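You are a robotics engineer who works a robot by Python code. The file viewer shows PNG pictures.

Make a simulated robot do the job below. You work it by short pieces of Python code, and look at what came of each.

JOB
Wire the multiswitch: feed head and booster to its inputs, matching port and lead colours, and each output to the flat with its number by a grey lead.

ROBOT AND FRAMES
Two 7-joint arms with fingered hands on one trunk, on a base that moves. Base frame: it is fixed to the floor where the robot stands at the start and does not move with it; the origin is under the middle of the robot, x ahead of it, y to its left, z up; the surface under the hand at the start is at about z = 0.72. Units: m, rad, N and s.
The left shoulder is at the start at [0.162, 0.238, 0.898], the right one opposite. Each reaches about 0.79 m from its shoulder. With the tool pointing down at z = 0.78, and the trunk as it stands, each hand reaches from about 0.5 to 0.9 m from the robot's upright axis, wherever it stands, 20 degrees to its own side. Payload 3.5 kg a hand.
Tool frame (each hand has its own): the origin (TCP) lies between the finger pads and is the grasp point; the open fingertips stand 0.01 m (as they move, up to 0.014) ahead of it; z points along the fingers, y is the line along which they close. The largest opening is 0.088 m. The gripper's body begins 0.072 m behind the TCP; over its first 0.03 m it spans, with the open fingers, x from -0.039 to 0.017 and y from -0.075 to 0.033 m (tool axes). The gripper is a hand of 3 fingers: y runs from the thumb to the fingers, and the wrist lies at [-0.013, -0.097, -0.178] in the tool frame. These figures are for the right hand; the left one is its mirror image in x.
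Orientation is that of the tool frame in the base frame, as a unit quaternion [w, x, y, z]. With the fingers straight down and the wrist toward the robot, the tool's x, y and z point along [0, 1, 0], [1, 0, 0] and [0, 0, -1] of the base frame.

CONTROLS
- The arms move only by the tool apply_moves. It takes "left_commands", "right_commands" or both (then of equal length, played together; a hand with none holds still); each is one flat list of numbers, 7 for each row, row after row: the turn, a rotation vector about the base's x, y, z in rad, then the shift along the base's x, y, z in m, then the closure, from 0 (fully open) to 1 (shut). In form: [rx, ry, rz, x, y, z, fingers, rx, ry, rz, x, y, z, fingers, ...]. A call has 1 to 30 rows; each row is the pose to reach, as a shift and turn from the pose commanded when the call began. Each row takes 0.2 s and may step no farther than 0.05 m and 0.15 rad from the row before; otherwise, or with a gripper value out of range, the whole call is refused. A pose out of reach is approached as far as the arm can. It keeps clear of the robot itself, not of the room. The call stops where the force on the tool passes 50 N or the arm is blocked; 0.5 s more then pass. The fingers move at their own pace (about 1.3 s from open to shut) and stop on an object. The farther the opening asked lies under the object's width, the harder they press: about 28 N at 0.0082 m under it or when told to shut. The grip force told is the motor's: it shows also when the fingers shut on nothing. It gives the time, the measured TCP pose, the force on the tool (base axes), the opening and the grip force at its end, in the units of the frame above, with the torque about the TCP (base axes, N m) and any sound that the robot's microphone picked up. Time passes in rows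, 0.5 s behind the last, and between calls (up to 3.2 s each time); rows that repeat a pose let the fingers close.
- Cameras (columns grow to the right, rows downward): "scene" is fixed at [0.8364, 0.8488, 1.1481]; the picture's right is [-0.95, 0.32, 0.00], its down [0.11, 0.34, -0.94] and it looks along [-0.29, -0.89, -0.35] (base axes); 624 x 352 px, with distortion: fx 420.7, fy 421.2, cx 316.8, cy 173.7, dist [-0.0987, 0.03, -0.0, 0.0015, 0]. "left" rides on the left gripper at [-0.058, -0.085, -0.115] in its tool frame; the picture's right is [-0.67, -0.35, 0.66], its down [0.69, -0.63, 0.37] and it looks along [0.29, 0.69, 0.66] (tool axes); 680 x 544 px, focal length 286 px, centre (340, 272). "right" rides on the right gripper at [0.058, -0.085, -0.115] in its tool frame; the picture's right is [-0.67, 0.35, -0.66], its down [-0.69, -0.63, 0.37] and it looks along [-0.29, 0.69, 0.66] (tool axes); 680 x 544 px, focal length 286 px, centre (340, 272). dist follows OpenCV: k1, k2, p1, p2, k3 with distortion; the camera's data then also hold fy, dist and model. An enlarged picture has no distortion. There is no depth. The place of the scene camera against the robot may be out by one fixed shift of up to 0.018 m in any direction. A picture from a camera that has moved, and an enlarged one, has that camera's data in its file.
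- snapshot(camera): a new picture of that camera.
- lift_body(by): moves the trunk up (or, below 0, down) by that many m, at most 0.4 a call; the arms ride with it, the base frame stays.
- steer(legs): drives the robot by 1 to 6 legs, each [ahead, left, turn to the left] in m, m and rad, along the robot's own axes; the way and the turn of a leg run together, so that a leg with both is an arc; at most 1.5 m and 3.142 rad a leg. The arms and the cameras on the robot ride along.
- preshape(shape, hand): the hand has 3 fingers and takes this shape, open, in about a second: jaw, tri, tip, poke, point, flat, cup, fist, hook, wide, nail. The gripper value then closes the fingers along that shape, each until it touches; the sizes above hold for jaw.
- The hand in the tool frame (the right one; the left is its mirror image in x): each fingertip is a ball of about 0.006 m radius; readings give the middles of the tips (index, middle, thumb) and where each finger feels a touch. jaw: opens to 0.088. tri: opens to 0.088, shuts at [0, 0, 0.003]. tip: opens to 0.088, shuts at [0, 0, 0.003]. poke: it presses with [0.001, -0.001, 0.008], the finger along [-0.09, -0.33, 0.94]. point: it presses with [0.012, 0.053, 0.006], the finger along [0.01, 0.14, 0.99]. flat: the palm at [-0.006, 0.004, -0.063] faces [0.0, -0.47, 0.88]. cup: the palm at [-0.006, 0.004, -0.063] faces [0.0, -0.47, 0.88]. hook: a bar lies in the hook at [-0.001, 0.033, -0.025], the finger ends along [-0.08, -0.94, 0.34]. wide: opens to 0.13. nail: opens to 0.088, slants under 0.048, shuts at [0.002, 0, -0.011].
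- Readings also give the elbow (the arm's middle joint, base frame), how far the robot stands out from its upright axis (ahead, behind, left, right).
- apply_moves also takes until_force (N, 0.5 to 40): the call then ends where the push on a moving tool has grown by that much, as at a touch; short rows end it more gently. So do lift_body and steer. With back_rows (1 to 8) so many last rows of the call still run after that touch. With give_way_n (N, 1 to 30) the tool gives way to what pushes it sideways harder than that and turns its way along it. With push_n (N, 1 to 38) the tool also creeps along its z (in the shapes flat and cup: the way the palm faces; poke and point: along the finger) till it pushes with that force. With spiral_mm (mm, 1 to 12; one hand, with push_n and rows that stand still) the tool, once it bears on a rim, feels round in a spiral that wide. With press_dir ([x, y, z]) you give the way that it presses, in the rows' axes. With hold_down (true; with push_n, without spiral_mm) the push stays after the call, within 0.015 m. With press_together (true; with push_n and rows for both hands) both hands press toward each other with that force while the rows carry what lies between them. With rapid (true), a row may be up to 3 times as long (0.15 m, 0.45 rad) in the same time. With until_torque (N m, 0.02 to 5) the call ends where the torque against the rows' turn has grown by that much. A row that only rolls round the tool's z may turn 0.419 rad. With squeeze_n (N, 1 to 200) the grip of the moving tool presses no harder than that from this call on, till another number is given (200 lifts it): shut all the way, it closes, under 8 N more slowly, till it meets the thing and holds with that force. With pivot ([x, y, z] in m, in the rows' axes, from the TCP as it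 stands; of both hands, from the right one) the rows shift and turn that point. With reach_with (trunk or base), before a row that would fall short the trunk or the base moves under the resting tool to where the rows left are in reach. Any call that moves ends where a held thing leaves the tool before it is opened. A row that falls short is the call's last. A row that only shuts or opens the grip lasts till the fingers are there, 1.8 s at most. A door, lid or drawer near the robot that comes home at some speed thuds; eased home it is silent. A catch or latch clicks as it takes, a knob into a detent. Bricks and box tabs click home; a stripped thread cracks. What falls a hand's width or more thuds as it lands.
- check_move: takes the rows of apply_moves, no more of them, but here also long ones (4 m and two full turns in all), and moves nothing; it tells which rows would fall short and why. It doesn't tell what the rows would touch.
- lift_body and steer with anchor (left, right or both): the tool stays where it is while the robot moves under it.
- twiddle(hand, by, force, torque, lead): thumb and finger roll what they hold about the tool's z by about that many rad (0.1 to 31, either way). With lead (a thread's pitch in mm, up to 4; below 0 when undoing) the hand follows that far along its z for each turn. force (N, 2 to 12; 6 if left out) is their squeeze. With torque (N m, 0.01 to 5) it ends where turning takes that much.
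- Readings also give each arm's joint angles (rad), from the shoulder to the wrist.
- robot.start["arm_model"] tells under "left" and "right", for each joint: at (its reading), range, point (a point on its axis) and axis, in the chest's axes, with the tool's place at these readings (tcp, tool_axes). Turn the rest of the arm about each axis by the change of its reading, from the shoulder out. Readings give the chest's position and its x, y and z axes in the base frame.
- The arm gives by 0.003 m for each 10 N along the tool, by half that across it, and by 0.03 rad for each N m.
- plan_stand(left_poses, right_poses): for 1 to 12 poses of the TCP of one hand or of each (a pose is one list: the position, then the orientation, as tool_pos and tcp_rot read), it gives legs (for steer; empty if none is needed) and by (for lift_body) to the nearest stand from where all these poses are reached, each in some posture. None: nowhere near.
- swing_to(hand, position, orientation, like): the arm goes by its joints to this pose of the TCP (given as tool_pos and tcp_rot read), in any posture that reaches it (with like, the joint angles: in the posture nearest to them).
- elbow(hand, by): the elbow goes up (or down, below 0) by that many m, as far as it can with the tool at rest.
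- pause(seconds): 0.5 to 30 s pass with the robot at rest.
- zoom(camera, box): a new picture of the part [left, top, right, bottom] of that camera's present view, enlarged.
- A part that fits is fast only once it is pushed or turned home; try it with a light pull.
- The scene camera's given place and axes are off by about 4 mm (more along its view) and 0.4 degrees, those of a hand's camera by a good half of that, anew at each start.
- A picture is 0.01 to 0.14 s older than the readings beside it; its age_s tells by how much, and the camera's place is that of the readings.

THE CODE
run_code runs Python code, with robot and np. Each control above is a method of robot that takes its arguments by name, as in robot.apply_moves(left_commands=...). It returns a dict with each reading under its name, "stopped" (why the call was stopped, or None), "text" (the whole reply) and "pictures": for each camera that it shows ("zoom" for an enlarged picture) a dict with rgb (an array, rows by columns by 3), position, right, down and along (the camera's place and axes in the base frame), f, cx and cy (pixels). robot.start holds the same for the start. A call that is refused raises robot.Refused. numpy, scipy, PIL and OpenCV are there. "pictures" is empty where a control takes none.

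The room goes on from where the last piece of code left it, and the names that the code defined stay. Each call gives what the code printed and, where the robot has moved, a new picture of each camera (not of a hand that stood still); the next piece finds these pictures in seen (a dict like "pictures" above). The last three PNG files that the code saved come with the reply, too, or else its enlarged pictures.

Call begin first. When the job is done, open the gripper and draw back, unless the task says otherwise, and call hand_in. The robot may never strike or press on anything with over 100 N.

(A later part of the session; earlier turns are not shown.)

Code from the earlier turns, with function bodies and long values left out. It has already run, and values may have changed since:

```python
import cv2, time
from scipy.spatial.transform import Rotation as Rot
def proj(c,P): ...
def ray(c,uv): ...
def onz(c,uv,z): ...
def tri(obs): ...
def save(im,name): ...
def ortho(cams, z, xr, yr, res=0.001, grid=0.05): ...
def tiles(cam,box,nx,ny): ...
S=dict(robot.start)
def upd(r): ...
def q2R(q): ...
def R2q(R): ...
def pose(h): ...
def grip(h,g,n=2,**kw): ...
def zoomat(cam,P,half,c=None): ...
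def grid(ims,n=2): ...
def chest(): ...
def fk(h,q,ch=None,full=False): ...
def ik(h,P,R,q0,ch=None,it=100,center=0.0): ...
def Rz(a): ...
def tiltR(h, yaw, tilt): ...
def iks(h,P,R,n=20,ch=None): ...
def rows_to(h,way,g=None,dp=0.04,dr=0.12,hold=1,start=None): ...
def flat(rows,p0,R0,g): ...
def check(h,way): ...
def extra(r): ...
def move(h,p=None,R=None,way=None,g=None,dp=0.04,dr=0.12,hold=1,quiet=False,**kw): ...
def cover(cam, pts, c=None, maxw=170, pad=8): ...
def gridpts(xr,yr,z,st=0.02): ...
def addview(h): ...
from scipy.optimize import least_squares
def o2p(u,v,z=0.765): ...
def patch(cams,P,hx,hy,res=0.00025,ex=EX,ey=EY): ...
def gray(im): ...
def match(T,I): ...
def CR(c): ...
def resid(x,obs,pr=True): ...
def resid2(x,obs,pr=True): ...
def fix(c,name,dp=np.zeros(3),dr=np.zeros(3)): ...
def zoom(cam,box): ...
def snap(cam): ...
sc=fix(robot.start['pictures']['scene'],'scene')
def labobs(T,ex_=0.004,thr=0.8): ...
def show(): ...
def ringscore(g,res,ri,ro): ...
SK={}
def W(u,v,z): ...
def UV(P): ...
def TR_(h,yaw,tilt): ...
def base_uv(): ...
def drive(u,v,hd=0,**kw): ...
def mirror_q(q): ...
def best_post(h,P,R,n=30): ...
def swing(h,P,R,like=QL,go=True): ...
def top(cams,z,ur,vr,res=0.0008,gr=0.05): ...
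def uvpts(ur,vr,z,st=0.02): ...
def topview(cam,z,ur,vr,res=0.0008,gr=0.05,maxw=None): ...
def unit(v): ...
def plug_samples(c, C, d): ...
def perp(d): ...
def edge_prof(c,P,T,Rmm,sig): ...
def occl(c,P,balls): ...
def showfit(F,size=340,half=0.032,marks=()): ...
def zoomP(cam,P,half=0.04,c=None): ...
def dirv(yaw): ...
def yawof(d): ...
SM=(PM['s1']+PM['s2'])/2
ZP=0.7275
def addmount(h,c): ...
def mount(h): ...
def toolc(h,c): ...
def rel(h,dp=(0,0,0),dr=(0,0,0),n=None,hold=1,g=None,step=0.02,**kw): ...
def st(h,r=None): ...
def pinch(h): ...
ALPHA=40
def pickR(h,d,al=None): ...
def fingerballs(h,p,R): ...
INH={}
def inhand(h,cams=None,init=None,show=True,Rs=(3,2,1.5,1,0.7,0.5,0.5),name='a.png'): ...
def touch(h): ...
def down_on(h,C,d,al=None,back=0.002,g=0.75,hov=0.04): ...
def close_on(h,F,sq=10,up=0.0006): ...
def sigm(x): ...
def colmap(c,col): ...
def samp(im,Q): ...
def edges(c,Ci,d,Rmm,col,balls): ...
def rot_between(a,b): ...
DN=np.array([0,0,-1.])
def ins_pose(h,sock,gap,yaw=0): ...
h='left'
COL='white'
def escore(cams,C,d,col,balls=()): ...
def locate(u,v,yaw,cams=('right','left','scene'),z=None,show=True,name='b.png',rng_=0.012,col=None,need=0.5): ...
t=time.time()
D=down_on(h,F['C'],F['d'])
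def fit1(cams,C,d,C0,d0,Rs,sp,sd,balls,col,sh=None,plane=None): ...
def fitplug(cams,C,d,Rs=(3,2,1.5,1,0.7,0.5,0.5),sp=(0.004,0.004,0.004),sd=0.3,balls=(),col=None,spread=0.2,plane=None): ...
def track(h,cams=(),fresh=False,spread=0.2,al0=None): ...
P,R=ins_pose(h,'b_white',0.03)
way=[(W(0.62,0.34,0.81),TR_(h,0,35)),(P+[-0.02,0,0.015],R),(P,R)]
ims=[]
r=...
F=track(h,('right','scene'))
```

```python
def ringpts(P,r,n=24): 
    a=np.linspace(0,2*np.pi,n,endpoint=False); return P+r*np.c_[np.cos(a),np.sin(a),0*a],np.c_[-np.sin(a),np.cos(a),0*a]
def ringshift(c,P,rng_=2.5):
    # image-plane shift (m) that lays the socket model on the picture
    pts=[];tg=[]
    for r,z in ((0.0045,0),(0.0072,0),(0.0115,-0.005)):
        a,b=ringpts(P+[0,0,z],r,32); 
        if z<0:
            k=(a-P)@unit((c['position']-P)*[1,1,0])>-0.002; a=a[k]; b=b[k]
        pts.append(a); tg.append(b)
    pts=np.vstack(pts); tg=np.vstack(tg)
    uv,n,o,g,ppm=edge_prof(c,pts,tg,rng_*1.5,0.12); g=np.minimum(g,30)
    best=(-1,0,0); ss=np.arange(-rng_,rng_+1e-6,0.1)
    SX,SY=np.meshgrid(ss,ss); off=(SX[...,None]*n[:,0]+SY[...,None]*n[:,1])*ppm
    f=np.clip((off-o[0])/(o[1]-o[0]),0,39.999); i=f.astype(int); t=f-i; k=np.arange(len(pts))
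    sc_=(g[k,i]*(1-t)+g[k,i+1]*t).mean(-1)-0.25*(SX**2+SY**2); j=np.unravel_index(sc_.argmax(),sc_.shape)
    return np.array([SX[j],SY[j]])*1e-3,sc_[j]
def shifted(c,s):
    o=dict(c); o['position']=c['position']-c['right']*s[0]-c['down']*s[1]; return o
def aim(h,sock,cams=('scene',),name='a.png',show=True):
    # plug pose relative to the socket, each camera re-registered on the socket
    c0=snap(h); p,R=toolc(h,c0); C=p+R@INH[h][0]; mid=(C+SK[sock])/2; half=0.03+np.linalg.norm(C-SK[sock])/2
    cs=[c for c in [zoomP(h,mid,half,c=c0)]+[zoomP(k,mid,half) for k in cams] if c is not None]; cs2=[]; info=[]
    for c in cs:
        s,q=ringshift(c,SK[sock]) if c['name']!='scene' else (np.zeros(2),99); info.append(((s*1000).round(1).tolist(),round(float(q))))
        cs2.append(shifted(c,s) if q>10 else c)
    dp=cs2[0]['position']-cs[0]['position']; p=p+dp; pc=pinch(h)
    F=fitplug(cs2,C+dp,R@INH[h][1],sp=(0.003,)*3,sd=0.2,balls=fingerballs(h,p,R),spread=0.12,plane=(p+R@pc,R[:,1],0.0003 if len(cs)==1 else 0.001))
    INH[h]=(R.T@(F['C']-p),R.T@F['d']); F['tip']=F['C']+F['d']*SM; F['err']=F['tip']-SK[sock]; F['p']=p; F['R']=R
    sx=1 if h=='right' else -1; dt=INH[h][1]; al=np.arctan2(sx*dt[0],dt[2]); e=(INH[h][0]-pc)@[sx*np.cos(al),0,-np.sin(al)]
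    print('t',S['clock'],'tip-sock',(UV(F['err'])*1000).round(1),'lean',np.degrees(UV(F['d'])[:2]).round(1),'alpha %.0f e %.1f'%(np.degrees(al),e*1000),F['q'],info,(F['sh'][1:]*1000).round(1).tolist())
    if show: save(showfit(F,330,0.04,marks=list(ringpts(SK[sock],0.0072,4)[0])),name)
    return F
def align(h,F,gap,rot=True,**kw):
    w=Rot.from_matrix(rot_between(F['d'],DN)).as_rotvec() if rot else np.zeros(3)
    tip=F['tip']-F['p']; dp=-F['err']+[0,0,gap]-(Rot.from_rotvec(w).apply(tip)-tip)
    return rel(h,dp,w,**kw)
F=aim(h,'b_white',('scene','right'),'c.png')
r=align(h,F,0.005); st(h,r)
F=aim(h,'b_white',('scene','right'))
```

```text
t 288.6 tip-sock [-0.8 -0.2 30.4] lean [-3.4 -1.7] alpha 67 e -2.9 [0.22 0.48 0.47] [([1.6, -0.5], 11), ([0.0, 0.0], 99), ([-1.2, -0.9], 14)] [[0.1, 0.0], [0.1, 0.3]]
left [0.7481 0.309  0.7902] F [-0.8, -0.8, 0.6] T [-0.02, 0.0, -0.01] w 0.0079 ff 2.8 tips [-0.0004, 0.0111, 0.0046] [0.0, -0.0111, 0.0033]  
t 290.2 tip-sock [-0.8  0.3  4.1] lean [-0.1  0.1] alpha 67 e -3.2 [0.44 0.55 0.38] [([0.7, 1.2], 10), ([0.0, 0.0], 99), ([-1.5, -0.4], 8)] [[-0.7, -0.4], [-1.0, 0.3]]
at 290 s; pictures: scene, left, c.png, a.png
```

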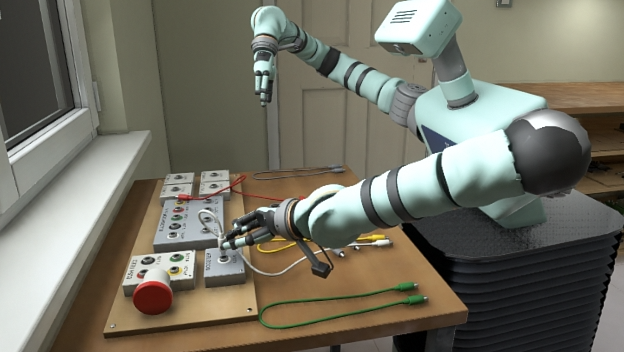

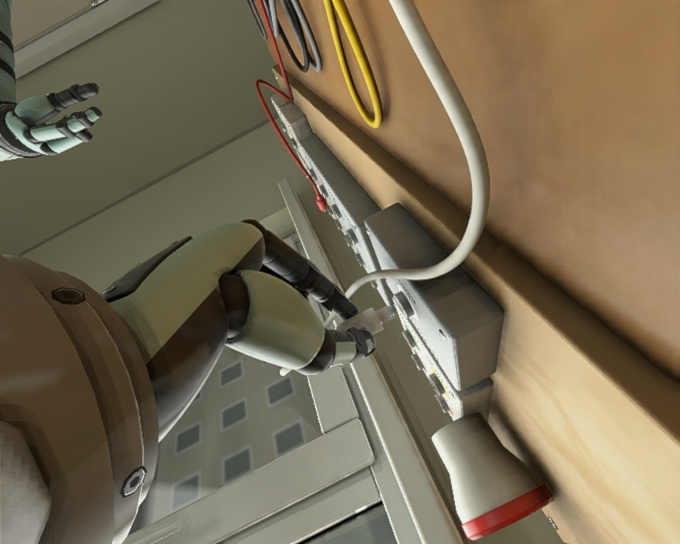

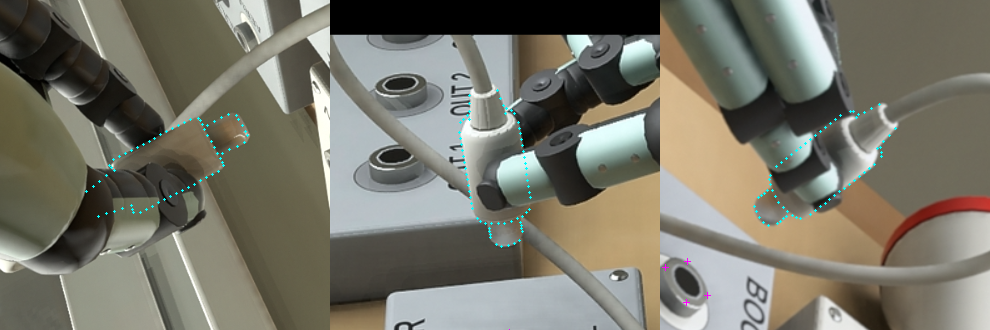

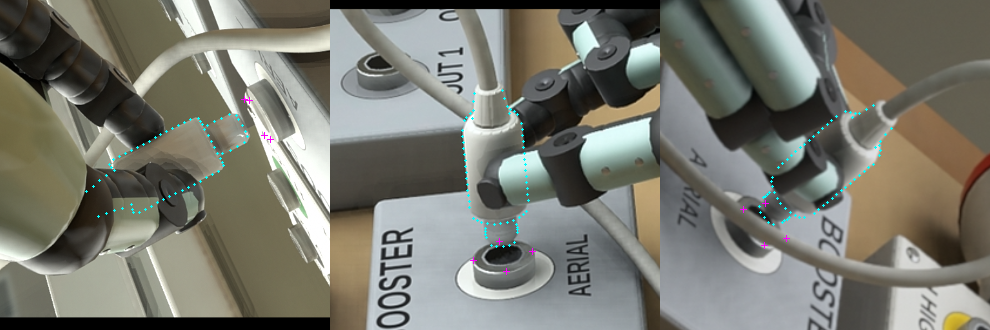

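```python
r=align(h,F,0.002,rot=False)
z0=pose(h)[0][2]
def mf(h,r): 
    return r.get(h+'_mean force')
for i in range(9):
    r=rel(h,[0,0,-0.0015],hold=2,until_force=5); 
    print(i,round((pose(h)[0][2]-z0)*1000,1),mf(h,r),S[h+'_wrist_force'],S[h+'_gripper_width'],S[h+'_finger_force'],extra(r))
    if r['stopped'] or (mf(h,r) and mf(h,r)[2]>4): break
F=aim(h,'b_white',('scene','right'))
```

```text
0 -0.7 [-0.03, -0.56, -0.2] [0.1, -0.3, 0.4] 0.008 2.9 
1 -0.7 [0.0, 0.07, 0.0] [0.5, -0.2, 0.6] 0.008 3.0 
2 -3.1 [-0.36, 0.23, 1.22] [-0.3, -0.3, 0.7] 0.008 2.7 
3 -4.1 [-0.18, 0.16, 2.39] [-0.3, -1.5, 3.0] 0.008 2.7 
4 -6.7 [-0.46, -0.2, 2.11] [0.6, -0.3, 3.5] 0.008 2.8 
5 -6.9 [-0.66, -0.26, 2.86] [0.0, -0.1, 2.1] 0.008 2.8 
6 -8.4 [-0.55, 0.42, 1.85] [0.0, -0.1, 2.0] 0.008 2.6 
7 -10.5 [-1.39, -0.48, 1.71] [-1.0, 0.3, 1.5] 0.0077 3.0 
8 -12.4 [-1.39, -0.23, 2.07] [-0.5, -1.1, 3.1] 0.0083 2.9 
t 298.6 tip-sock [-3.1 -0.1 -7.8] lean [-11.4   9.1] alpha 78 e -6.4 [0.22 0.16 0.29] [([1.4, -0.6], 18), ([0.0, 0.0], 99), ([-1.2, -1.0], 7)] [[0.6, -0.2], [0.8, 0.7]]
at 299 s; pictures: scene, left, a.png
```

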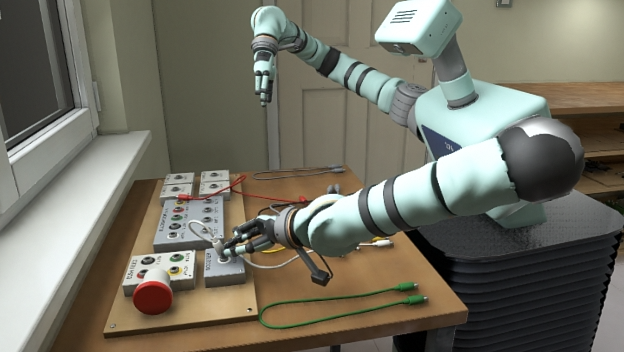

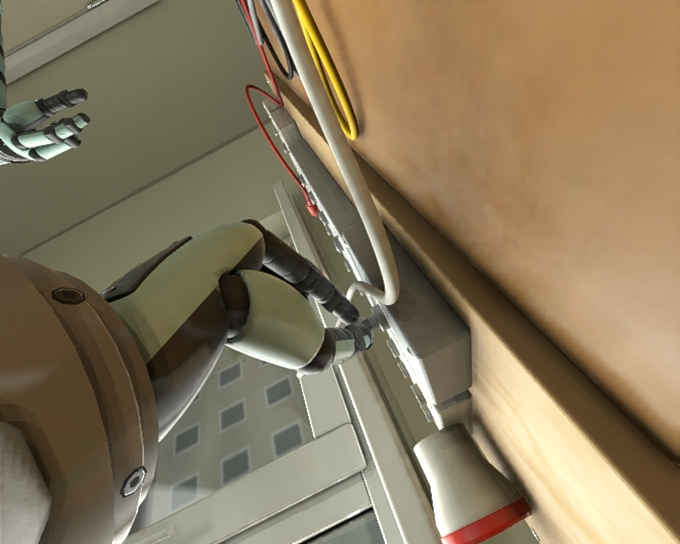

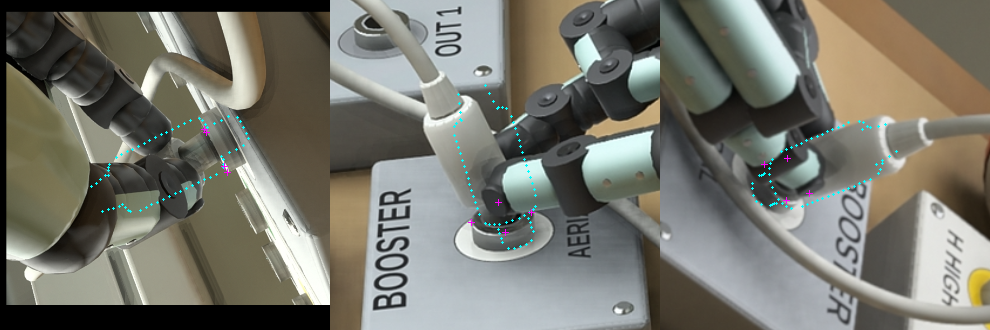

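```python
r=rel(h,[0,0,0.015]); st(h,r)
p,R=pose(h)
r=move(h,way=[(W(0.70,0.33,0.785),TR_(h,0,50)),(W(0.62,0.35,0.76),TR_(h,0,10)),(W(0.52,0.36,0.75),TR_(h,0,-10))],dp=0.025); st(h,r)
save(zoomat('right',W(0.62,0.3,0.75),150)['rgb'],'b.png')
```

```text
left [0.7494 0.3089 0.7887] F [-0.1, 0.2, -0.3] T [0.01, -0.01, 0.01] w 0.0 ff 2.8 tips [-0.0018, 0.0054, 0.0044] [-0.0002, -0.0051, 0.0029] stopped in row 2 (left hand): the held thing left the tool; the commanded pose is now the measured one stopped in row 2 (left hand): the held thing left the tool; the commanded pose is now the measured one
left at [0.5545 0.3006 0.7508] err 0.0019 0.2deg F [0.3, 0.7, -0.1] w 0.0 q [-0.08  2.36  0.31  2.04 -0.5   1.01  1.47]  
left [0.5188 0.3587 0.7508] F [0.3, 0.7, -0.1] T [-0.01, 0.02, 0.01] w 0.0 ff 3.4 tips [-0.001, 0.0049, 0.0031] [0.0001, -0.0041, 0.0023]
at 303 s; pictures: scene, left, b.png
```

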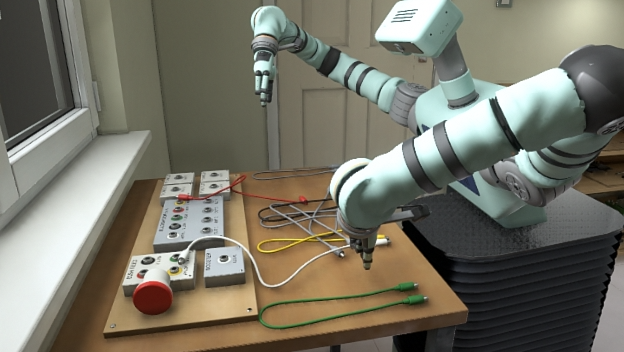

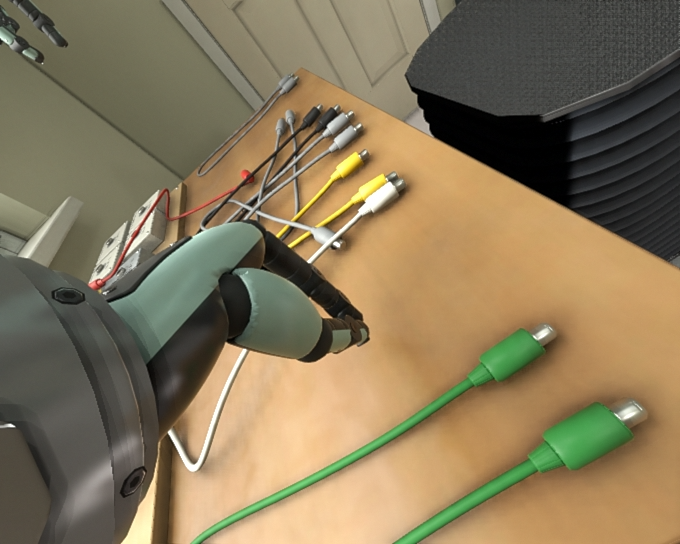

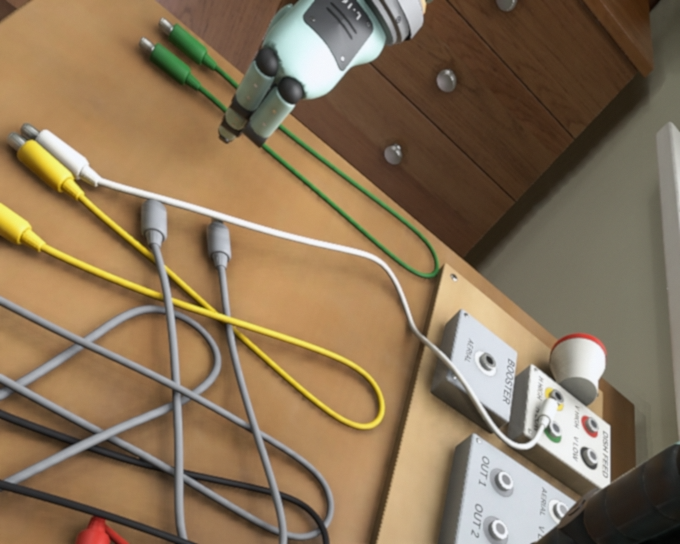

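```python
rel(h,[0,0,0.12],step=0.04); grip(h,0.5,2,squeeze_n=200)
swing('left',W(0.58,0.38,0.95),TR_('left',10,0),go=False)
swing('left',W(0.58,0.38,0.95),TR_('left',10,0))
im,T=topview('left',0.723,(0.38,0.80),(0.1,0.48),0.0006,0.05)
im2,T2=topview('right',0.723,(0.38,0.80),(0.1,0.48),0.0006,0.05)
save(np.hstack([im,im2]),'a.png')
```

```text
left [ 2.1   1.68 -1.06  1.8  -1.31  1.74  1.97] 0.0
[[0.52 0.36 0.87]
 [0.52 0.39 0.89]
 [0.53 0.41 0.91]
 [0.53 0.43 0.91]
 [0.54 0.43 0.92]
 [0.55 0.43 0.92]
 [0.56 0.42 0.93]
 [0.57 0.4  0.94]
 [0.58 0.38 0.95]]
left [ 2.1   1.68 -1.06  1.8  -1.31  1.74  1.97] 0.0
[0.58   0.3801 0.9501] [ 2.05  1.68 -0.98  1.81 -1.33  1.76  1.98] None
at 308 s; pictures: scene, left, a.png
```

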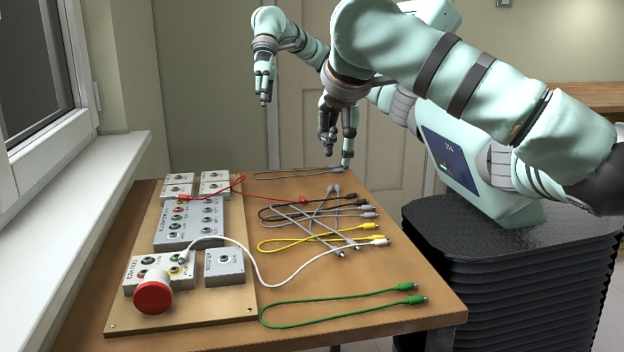

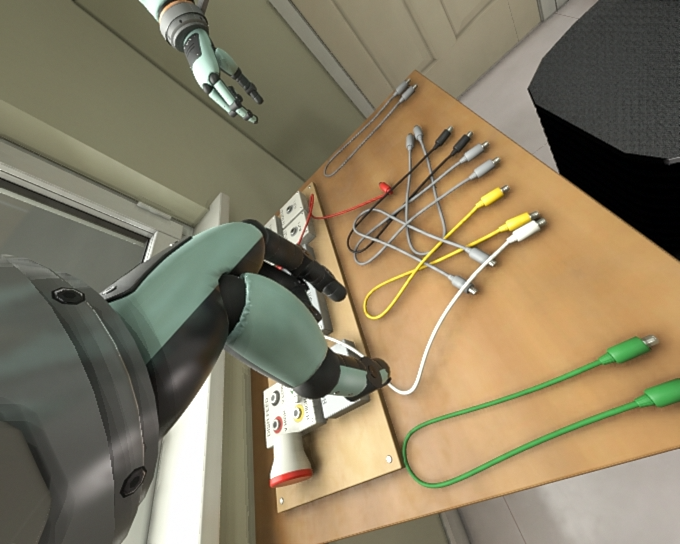

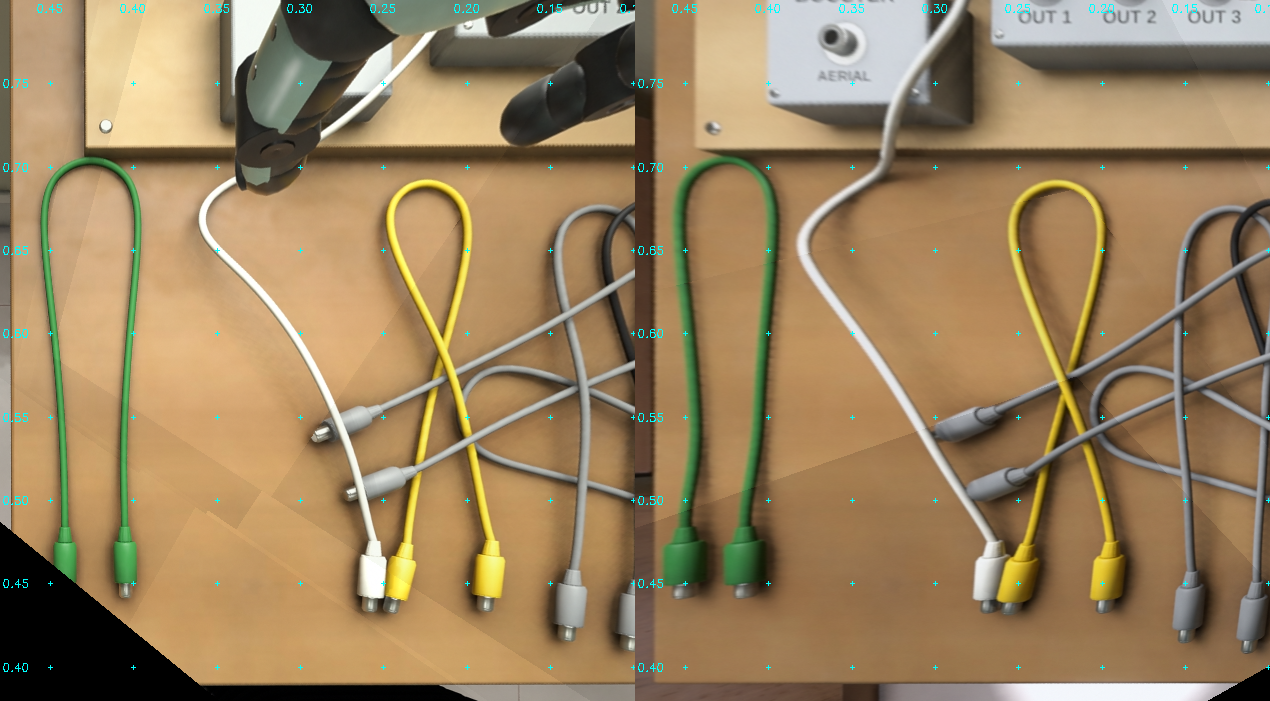

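```python
h='left'
grip(h,0,2); upd(robot.preshape(shape='nail',hand=h)); grip(h,0.78,2); upd(robot.pause(seconds=0.7)); st(h)
R=TR_(h,-2,0); tgt=W(0.645,0.398,0.7205)
r=move(h,tgt+[0,0,0.025],R); st(h,r)
r=rel(h,[0,0,-0.04],n=16,until_force=2.5); st(h,r); print(touch(h))
ims=[zoomP(h,tgt,0.035)['rgb'],zoomP('scene',tgt,0.035)['rgb']]
r=grip(h,1.0,4,squeeze_n=5,push_n=3); st(h,r); print(touch(h))
ims+=[zoomP(h,tgt,0.035)['rgb'],zoomP('scene',tgt,0.035)['rgb']]
r=rel(h,[0,0,0.024],n=3); st(h,r); print(touch(h))
ims+=[zoomP(h,tgt+[0,0,0.01],0.035)['rgb'],zoomP('scene',tgt+[0,0,0.01],0.035)['rgb']]
save(np.vstack([np.hstack([cv2.resize(i,(437,350)) for i in ims[0::2]]),np.hstack([i[:,93:530] for i in ims[1::2]])]),'a.png')
```

```text
left [0.58   0.3802 0.95  ] F [-0.4, 0.1, -0.1] T [-0.02, 0.0, -0.02] w 0.0198 ff 0.2 tips [-0.0022, 0.0155, -0.0104] [-0.0012, -0.0168, -0.0123] 
left at [0.6852 0.3261 0.7456] err 0.0010 0.1deg F [-0.8, -0.5, 0.4] w 0.0198 q [ 1.66  1.52 -1.15  1.67 -1.29  1.43  1.56]  
left [0.646  0.3982 0.7456] F [-0.8, -0.5, 0.4] T [0.0, 0.0, -0.02] w 0.0198 ff 0.1 tips [-0.0022, 0.0155, -0.0104] [-0.0012, -0.0168, -0.0123]  
left [0.6439 0.3977 0.7161] F [0.4, -0.1, 0.5] T [0.0, 0.01, -0.02] w 0.02 ff 0.1 tips [-0.002, 0.0162, -0.0109] [-0.0012, -0.0168, -0.0123] stopped in row 14 (left hand): the force on the tool changed by as much as was asked; the commanded pose now lies on the row's line, as far along as the tool got stopped in row 14 (left hand): the force on the tool changed by as much as was asked; the commanded pose now lies on the row's line, as far along as the tool got
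[[-0.0046, 0.0133, -0.0043], None, None]
left [0.6438 0.3978 0.7163] F [0.4, -0.1, 2.0] T [0.01, 0.01, 0.01] w 0.0001 ff 4.5 tips [-0.002, 0.0029, -0.0097] [-0.002, -0.0085, -0.011]  
[[-0.0059, 0.0019, -0.0041], None, None]
left [0.6439 0.398  0.7392] F [-0.4, -0.2, 1.0] T [-0.01, 0.02, 0.0] w 0.0001 ff 4.7 tips [-0.002, 0.0029, -0.0097] [-0.002, -0.0085, -0.011]  
[[-0.0059, 0.0019, -0.0041], None, None]
at 326 s; pictures: scene, left, a.png
```

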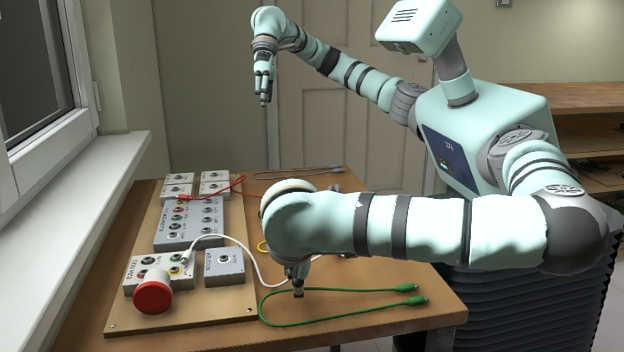

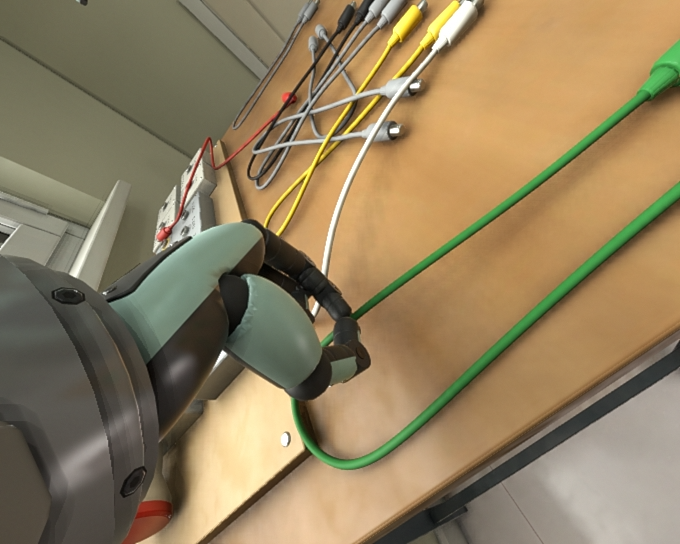

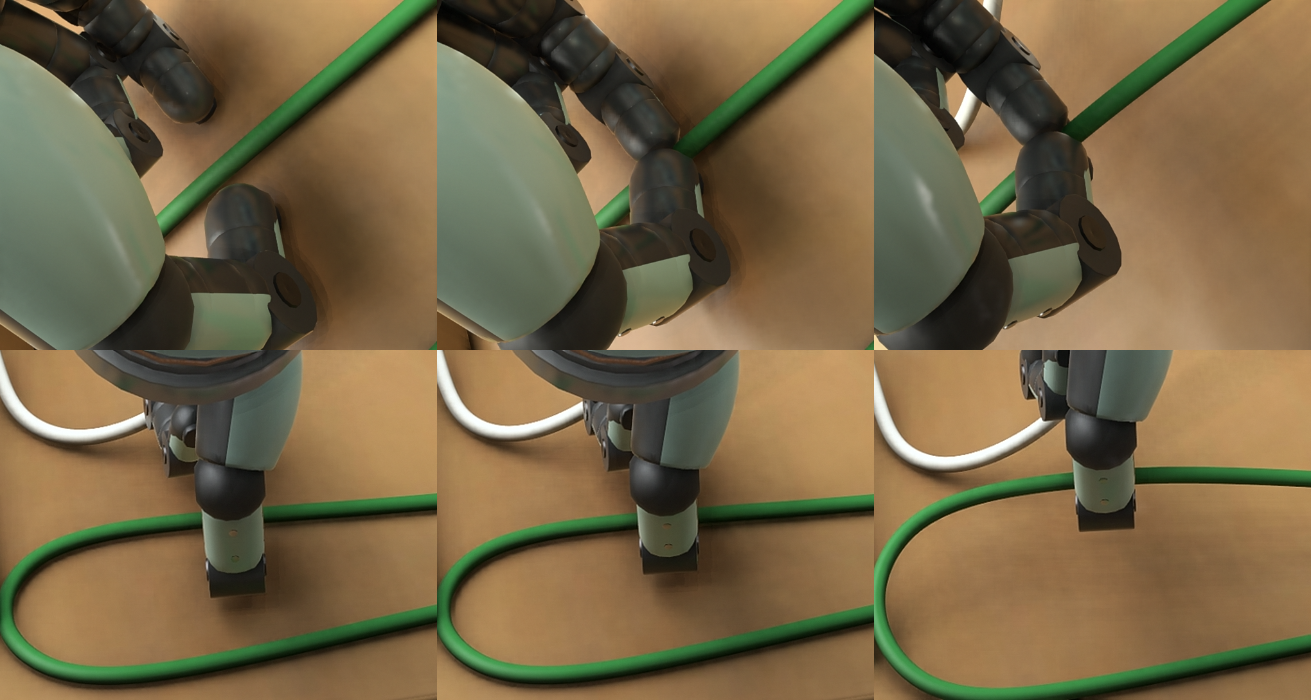

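```python
r=move(h,W(0.62,0.37,0.83),None,dp=0.015); st(h,r)
upd(robot.pause(seconds=5)); st(h)
p,R=pose(h)
r=move('right',W(0.60,0.12,0.86),TR_('right',-15,20)); 
save(grid([zoomP('right',p,0.04)['rgb'],zoomP('left',p,0.03)['rgb']]),'a.png')
```

```text
left at [0.6572 0.2999 0.8302] err 0.0013 0.0deg F [-0.2, -0.2, -0.5] w 0.0001 q [ 1.79  1.56 -1.06  1.78 -1.31  1.57  1.72]  
left [0.621  0.3691 0.8302] F [-0.2, -0.2, -0.5] T [-0.05, 0.03, 0.01] w 0.0001 ff 4.9 tips [-0.002, 0.0029, -0.0097] [-0.002, -0.0085, -0.011]  
left [0.6209 0.3691 0.83  ] F [-0.9, -0.4, -0.1] T [-0.01, 0.02, -0.02] w 0.0001 ff 5.2 tips [-0.002, 0.0029, -0.0097] [-0.002, -0.0085, -0.011] 
right at [0.6091 0.0536 0.8609] err 0.0013 0.3deg F [-0.6, 1.0, -0.5] w 0.0328 q [ 2.14  1.09 -1.16  2.14 -2.07  1.31  3.01]
at 336 s; pictures: scene, right, left, a.png
```

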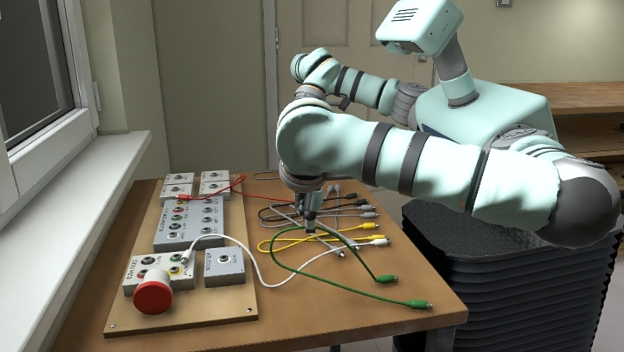

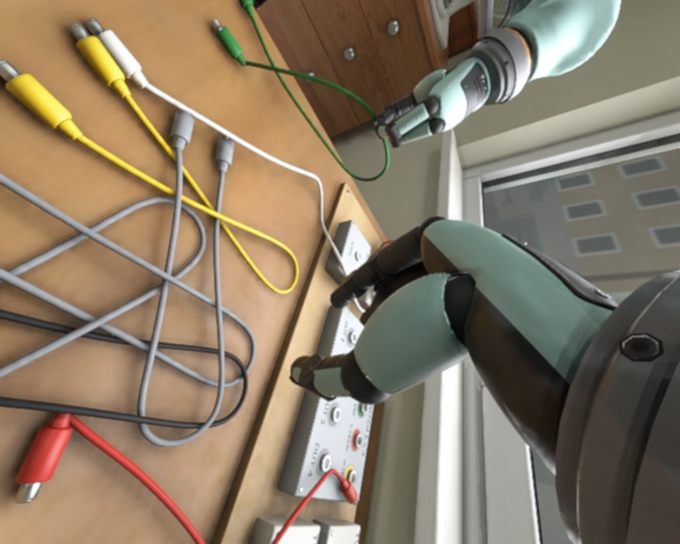

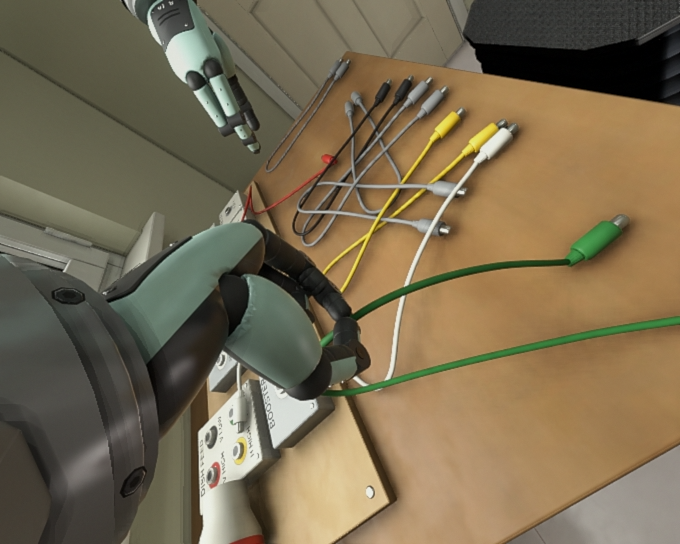

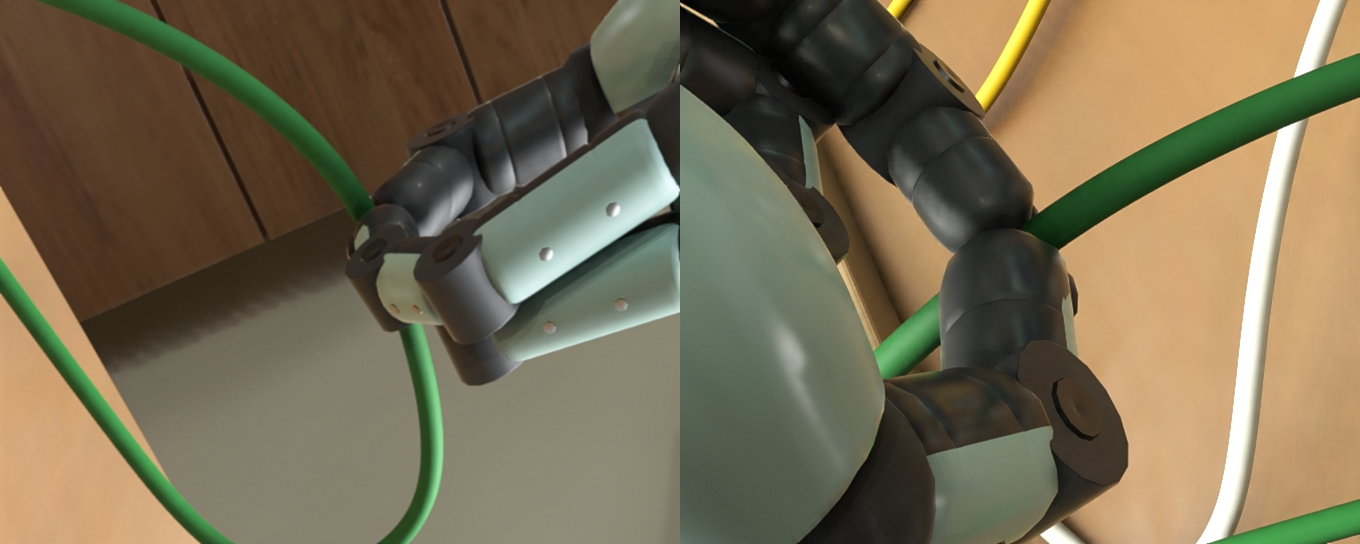

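```python
move('right',W(0.60,-0.02,0.88),TR_('right',10,15))
grip('right',0,2,squeeze_n=200); upd(robot.preshape(shape='tri',hand='right')); grip('right',0.6,2)
r=move('left',way=[(W(0.60,0.35,0.92),None),(W(0.63,0.33,1.01),None)],dp=0.015); st('left',r)
upd(robot.pause(seconds=3))
save(zoom('scene',[170,60,480,330])['rgb'],'a.png')
```

```text
right at [ 0.5948 -0.0848  0.8788] err 0.0013 0.2deg F [-0.1, 0.1, -0.4] w 0.0328 q [ 1.96  1.51 -1.03  2.   -1.34  1.36  1.91]  
left at [0.6628 0.2604 1.0099] err 0.0009 0.0deg F [-1.0, 0.2, 0.3] w 0.0001 q [ 2.27  1.32 -1.06  1.4  -1.5   2.07  1.71]  
left [0.6308 0.3305 1.0099] F [-1.0, 0.2, 0.3] T [-0.01, -0.07, 0.03] w 0.0001 ff 5.2 tips [-0.0031, 0.0036, -0.01] [-0.0012, -0.0093, -0.0106]
at 353 s; pictures: scene, right, left, a.png
```

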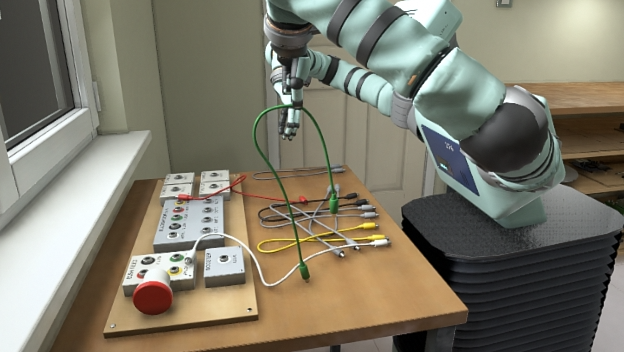

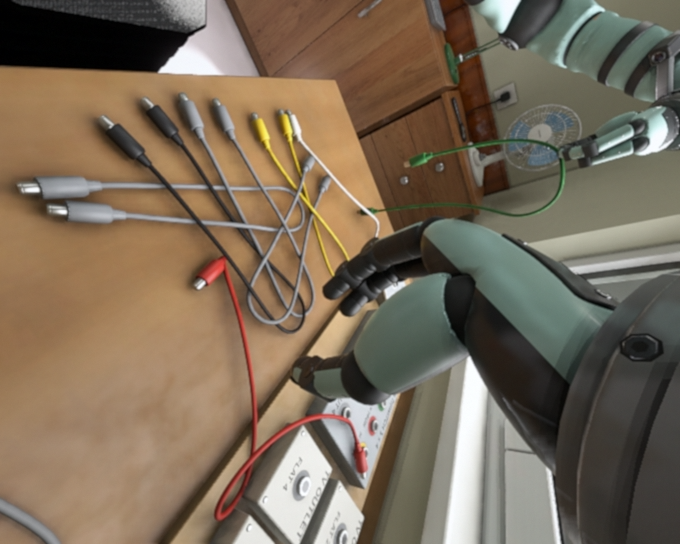

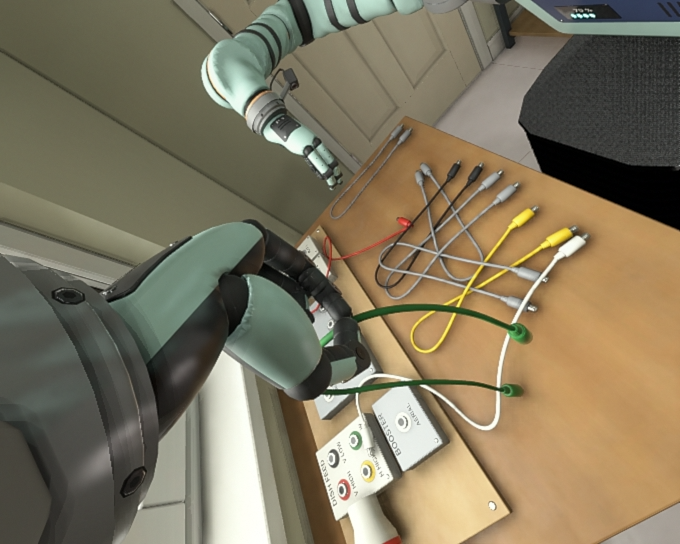

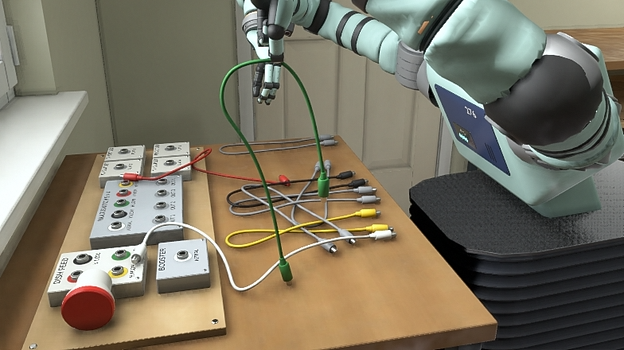

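```python
COL='green'
def findhang(px,col=None,name='b.png',d0=DN,show=True):
    obs=[(sc if k=='scene' else snap(k),uv) for k,uv in px.items()]; P,res=tri(obs)
    return hang(P,tuple(px),col,name,d0,show=show)
def hang(P,cams,col=None,name='b.png',d0=DN,rng_=0.006,show=True,need=0.45,balls=()):
    col=col or COL; cs=[c for c in (zoomP(k,P,0.05) for k in cams) if c is not None]
    o=np.arange(-rng_,rng_+1e-6,0.003); cand=[]
    for a in o:
        for b in o:
            for z in o: Ci=P+[a,b,z]; cand.append((escore(cs,Ci,d0,col,balls),Ci))
    cand.sort(key=lambda x:-x[0]); best=None
    for s,Ci in cand[:2]:
        F=fitplug(cs,Ci,d0,col=col,spread=0.25,balls=balls)
        if best is None or F['score']>best['score']: best=F
    F=best; print('hang',UV(F['C']),'lean',np.degrees(UV(F['d'])[:2]).round(1),F['q'],(F['sh'][1:]*1000).round(1).tolist())
    if show: save(showfit(F,240,0.04),name)
    assert F['q'].max()>need,'poor fit'
    return F
F=findhang({'scene':(333,204),'right':(420,159),'left':(518,333)})
F2=findhang({'scene':(304,271),'right':(370,210),'left':(511,390)},name='c.png',d0=unit(W(-0.3,0,-1)))
off=F['C']-pose('left')[0]
r=move('left',W(0.72,0.22,1.04),None,dp=0.012); upd(robot.pause(seconds=3))
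```

```text
hang [0.5783 0.34   0.854 ] lean [ 0.6 -2.6] [0.6  0.66 0.58] [[0.8, -1.3], [1.3, -1.4]]
hang [0.623  0.3477 0.7403] lean [-13.7   7.6] [0.4  0.17 0.31] [[0.6, -1.3], [-0.2, -0.8]]
Traceback (most recent call last):
  File "code46", line 21, in <module>
    F2=findhang({'scene':(304,271),'right':(370,210),'left':(511,390)},name='c.png',d0=unit(W(-0.3,0,-1)))
  File "code46", line 5, in findhang
    return hang(P,tuple(px),col,name,d0,show=show)
  File "code46", line 18, in hang
    assert F['q'].max()>need,'poor fit'
           ^^^^^^^^^^^^^^^^^
AssertionError: poor fit
at 354 s; pictures: b.png, c.png
```

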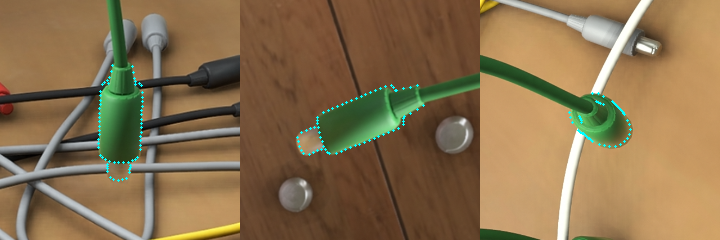

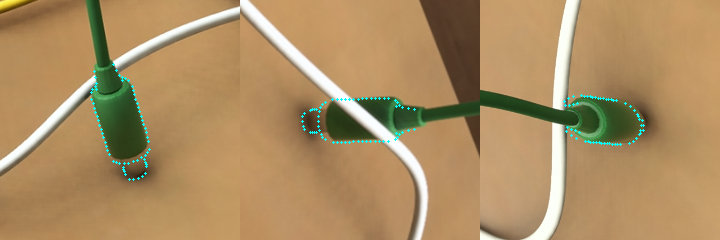

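```python
def HR(h,yaw,pitch):
    R=TR_(h,yaw,0); return R@Rot.from_rotvec([-np.radians(pitch),0,0]).as_matrix()
print(HR('left',90,45)[:,2])
way=[(W(0.63,0.34,1.07),HR('left',10,15)),(W(0.70,0.24,1.08),HR('left',35,40))]
print(check('left',way))
r=move('left',way=way,dp=0.012,dr=0.05); upd(robot.pause(seconds=3))
move('right',W(0.60,0.10,0.92),TR_('right',20,35))
```

```text
[ 0.703  -0.0764 -0.7071]
every row is in reach
left fingertips at the last pose, as now bent (base frame): [[0.717, 0.165, 1.09], [0.712, 0.195, 1.115], [0.713, 0.175, 1.082]]
left at [0.7225 0.1648 1.0793] err 0.0020 0.2deg F [0.3, -1.1, 0.1] w 0.0001 q [ 2.05  1.38 -0.83  1.7  -1.44  0.9   2.88]  
right at [0.6074 0.035  0.9215] err 0.0016 0.6deg F [0.3, -0.1, -0.4] w 0.0358 q [ 2.08  1.25 -1.    2.08 -1.59  1.13  2.13]
at 362 s; pictures: scene, right, left
```

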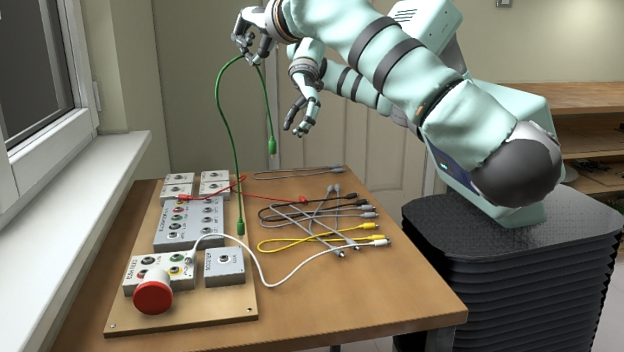

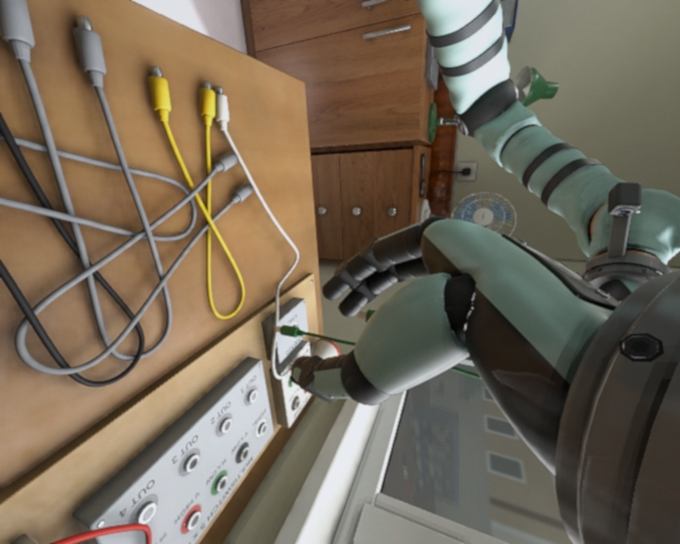

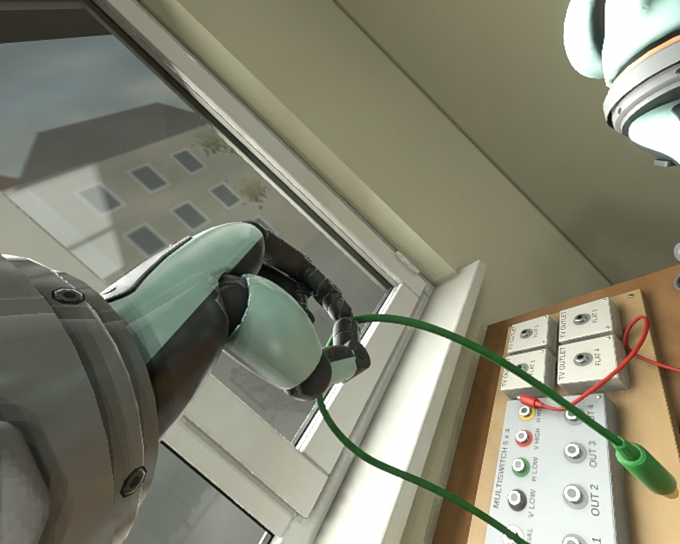

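```python
F=findhang({'scene':(272,146),'left':(645,470)})
AG=35
def gpose(h,C,d,yaw,al=None,back=0.003):
    al=al or AG; R=TR_(h,yaw,al); R=rot_between(DN,d)@R
    return C-d*back-R@np.array([0,0,0.003]),R
h='right'; P,R=gpose(h,F['C'],F['d'],15); fw=unit(R[:,2]*[1,1,0])
print(check(h,[(P-fw*0.04,R),(P,R)]))
r=move(h,P-fw*0.035,R); 
def fingerballs(h,p,R):
    t=np.array(S[h+'_fingertips']); sx=1 if h=='right' else -1; out=[]
    for k in np.linspace(0,1,6):
        out.append((p+R@(t[0]+k*np.array([0.002*sx,0.010,-0.025])),0.0065)); out.append((p+R@(t[2]+k*np.array([0,-0.010,-0.022])),0.0072))
        if S[h+'_shape'] in('tri','jaw'): out.append((p+R@(t[1]+k*np.array([-0.002*sx,0.010,-0.025])),0.0065))
    for k in np.linspace(0,1,4): out.append((p+R@np.array([0,-0.030-0.004*k+0.5*(t[2][1]+0.011),-0.036-0.03*k]),0.011+0.003*k))
    return out
r=move(h,P,R,dp=0.015); upd(robot.pause(seconds=0.5))
c0=snap(h); p,Rt=toolc(h,c0)
F=hang(F['C'],(h,'scene','left'),d0=F['d'],rng_=0.003,balls=fingerballs(h,p,Rt),need=0.3,show=False)
print((Rt.T@(F['C']-p)*1000).round(1),S[h+'_fingertips'])
save(showfit(F,400,0.045,marks=[p+Rt@t for t in np.array(S[h+'_fingertips'])]),'a.png')
```

```text
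hang [0.6534 0.2114 0.9196] lean [-0.  -0.8] [0.67 0.51] [[-0.5, 0.4]]
every row is in reach
right fingertips at the last pose, as now bent (base frame): [[0.662, 0.163, 0.918], [0.674, 0.164, 0.926], [0.675, 0.116, 0.923]]
right at [0.6357 0.1344 0.9225] err 0.0026 0.6deg F [-1.1, -0.1, -0.1] w 0.0358 q [ 2.26  0.91 -1.14  1.88 -1.82  1.14  2.39]  
right at [0.6718 0.1401 0.9262] err 0.0017 0.5deg F [0.4, 0.4, 0.2] w 0.0358 q [ 2.25  0.85 -1.15  1.73 -1.79  1.14  2.29]  
hang [0.6539 0.2142 0.918 ] lean [-0.2 -0.5] [0.33 0.61 0.36] [[0.2, -1.8], [-0.3, 1.1]]
[3.  2.4 7.7] [[0.0066, 0.0232, 0.0023], [-0.0067, 0.0226, 0.0031], [0.0008, -0.0252, 0.0019]]
at 367 s; pictures: scene, right, b.png, a.png
```

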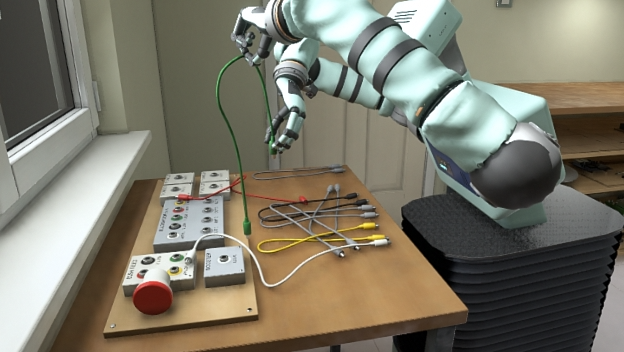

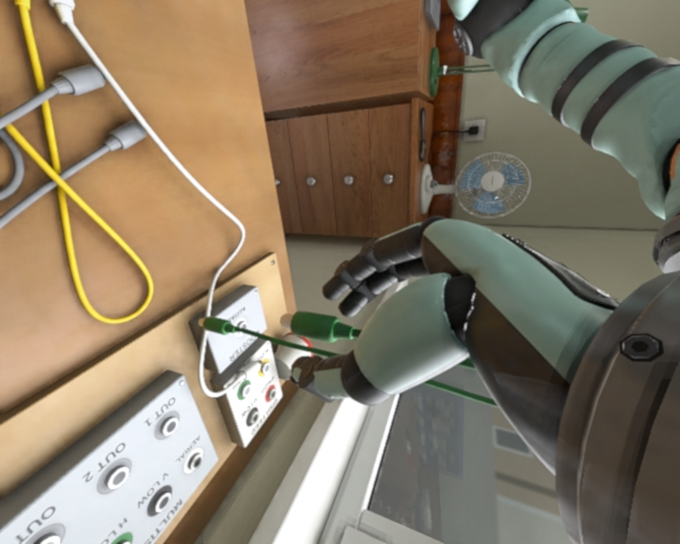

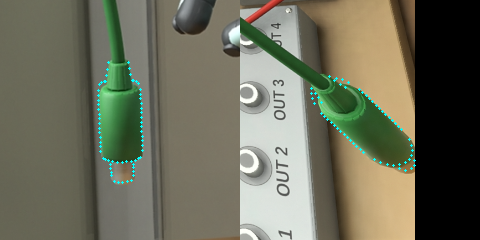

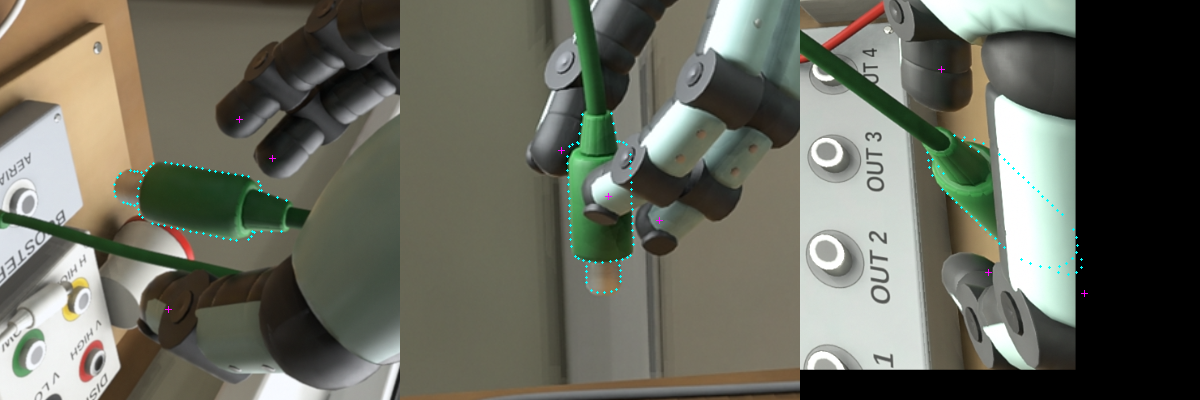

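```python
a=np.radians(AG); dt=np.array([np.sin(a),0,np.cos(a)]); want=np.array([0,0,0.003])+dt*0.002
rel(h,Rt@(Rt.T@(F['C']-p)-want))
r=grip(h,0.76,2); upd(robot.pause(seconds=0.5))
r=grip(h,1.0,3,squeeze_n=10); st(h,r)
def pinch(h):
    t=np.array(S[h+'_fingertips'])
    return (t[0]+t[2])/2 if S[h+'_shape'] not in('tri','jaw') else ((t[0]+t[1])/2+t[2])/2
INH[h]=(want,dt); ims=[]
for i in range(3):
    F=track(h,('scene',)); ims.append(showfit(F,260,0.03)); print(S[h+'_fingertips']); upd(robot.pause(seconds=4))
save(grid(ims,2),'a.png')
```

```text
right [0.6518 0.2151 0.923 ] F [-0.1, 0.5, 1.1] T [0.02, -0.03, 0.02] w 0.006 ff 9.7 tips [0.0072, 0.0114, 0.0031] [-0.0008, -0.008, 0.0021]  
t 374.4 C [3.3 0.2 2. ] alpha 25.5 side -4.8 e 3.8 tilt 10.8 [0.11 0.38] w 0.006 ff 9.7 [[0.0051, 0.0079, 0.0036], [-0.0046, 0.0048, 0.0008], [0.001, -0.0045, 0.002]]
[[0.0072, 0.0114, 0.0031], [-0.0083, 0.0055, 0.0027], [-0.0008, -0.008, 0.0021]]
t 379.3 C [5.8 0.5 0.9] alpha 21.2 side -5.4 e 5.5 tilt 14.9 [0.24 0.37] w 0.004 ff 10.3 [[0.0067, 0.0087, 0.0034], [-0.0032, 0.005, 0.0003], [0.002, -0.0051, 0.0019]]
[[0.008, 0.0114, 0.0041], [-0.0073, 0.0052, 0.0034], [0.0008, -0.009, 0.0018]]
t 384.4 C [ 5.6 -0.4  0.2] alpha 24.0 side -5.0 e 5.6 tilt 12.2 [0.34 0.32] w 0.0062 ff 6.8 [[0.0056, 0.0068, 0.0033], [-0.0036, 0.0047, 0.0006], [0.0017, -0.0063, 0.0023]]
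[[0.0082, 0.0105, 0.0035], [-0.0073, 0.0053, 0.0026], [0.0003, -0.0103, 0.0015]]
at 389 s; pictures: scene, right, a.png
```

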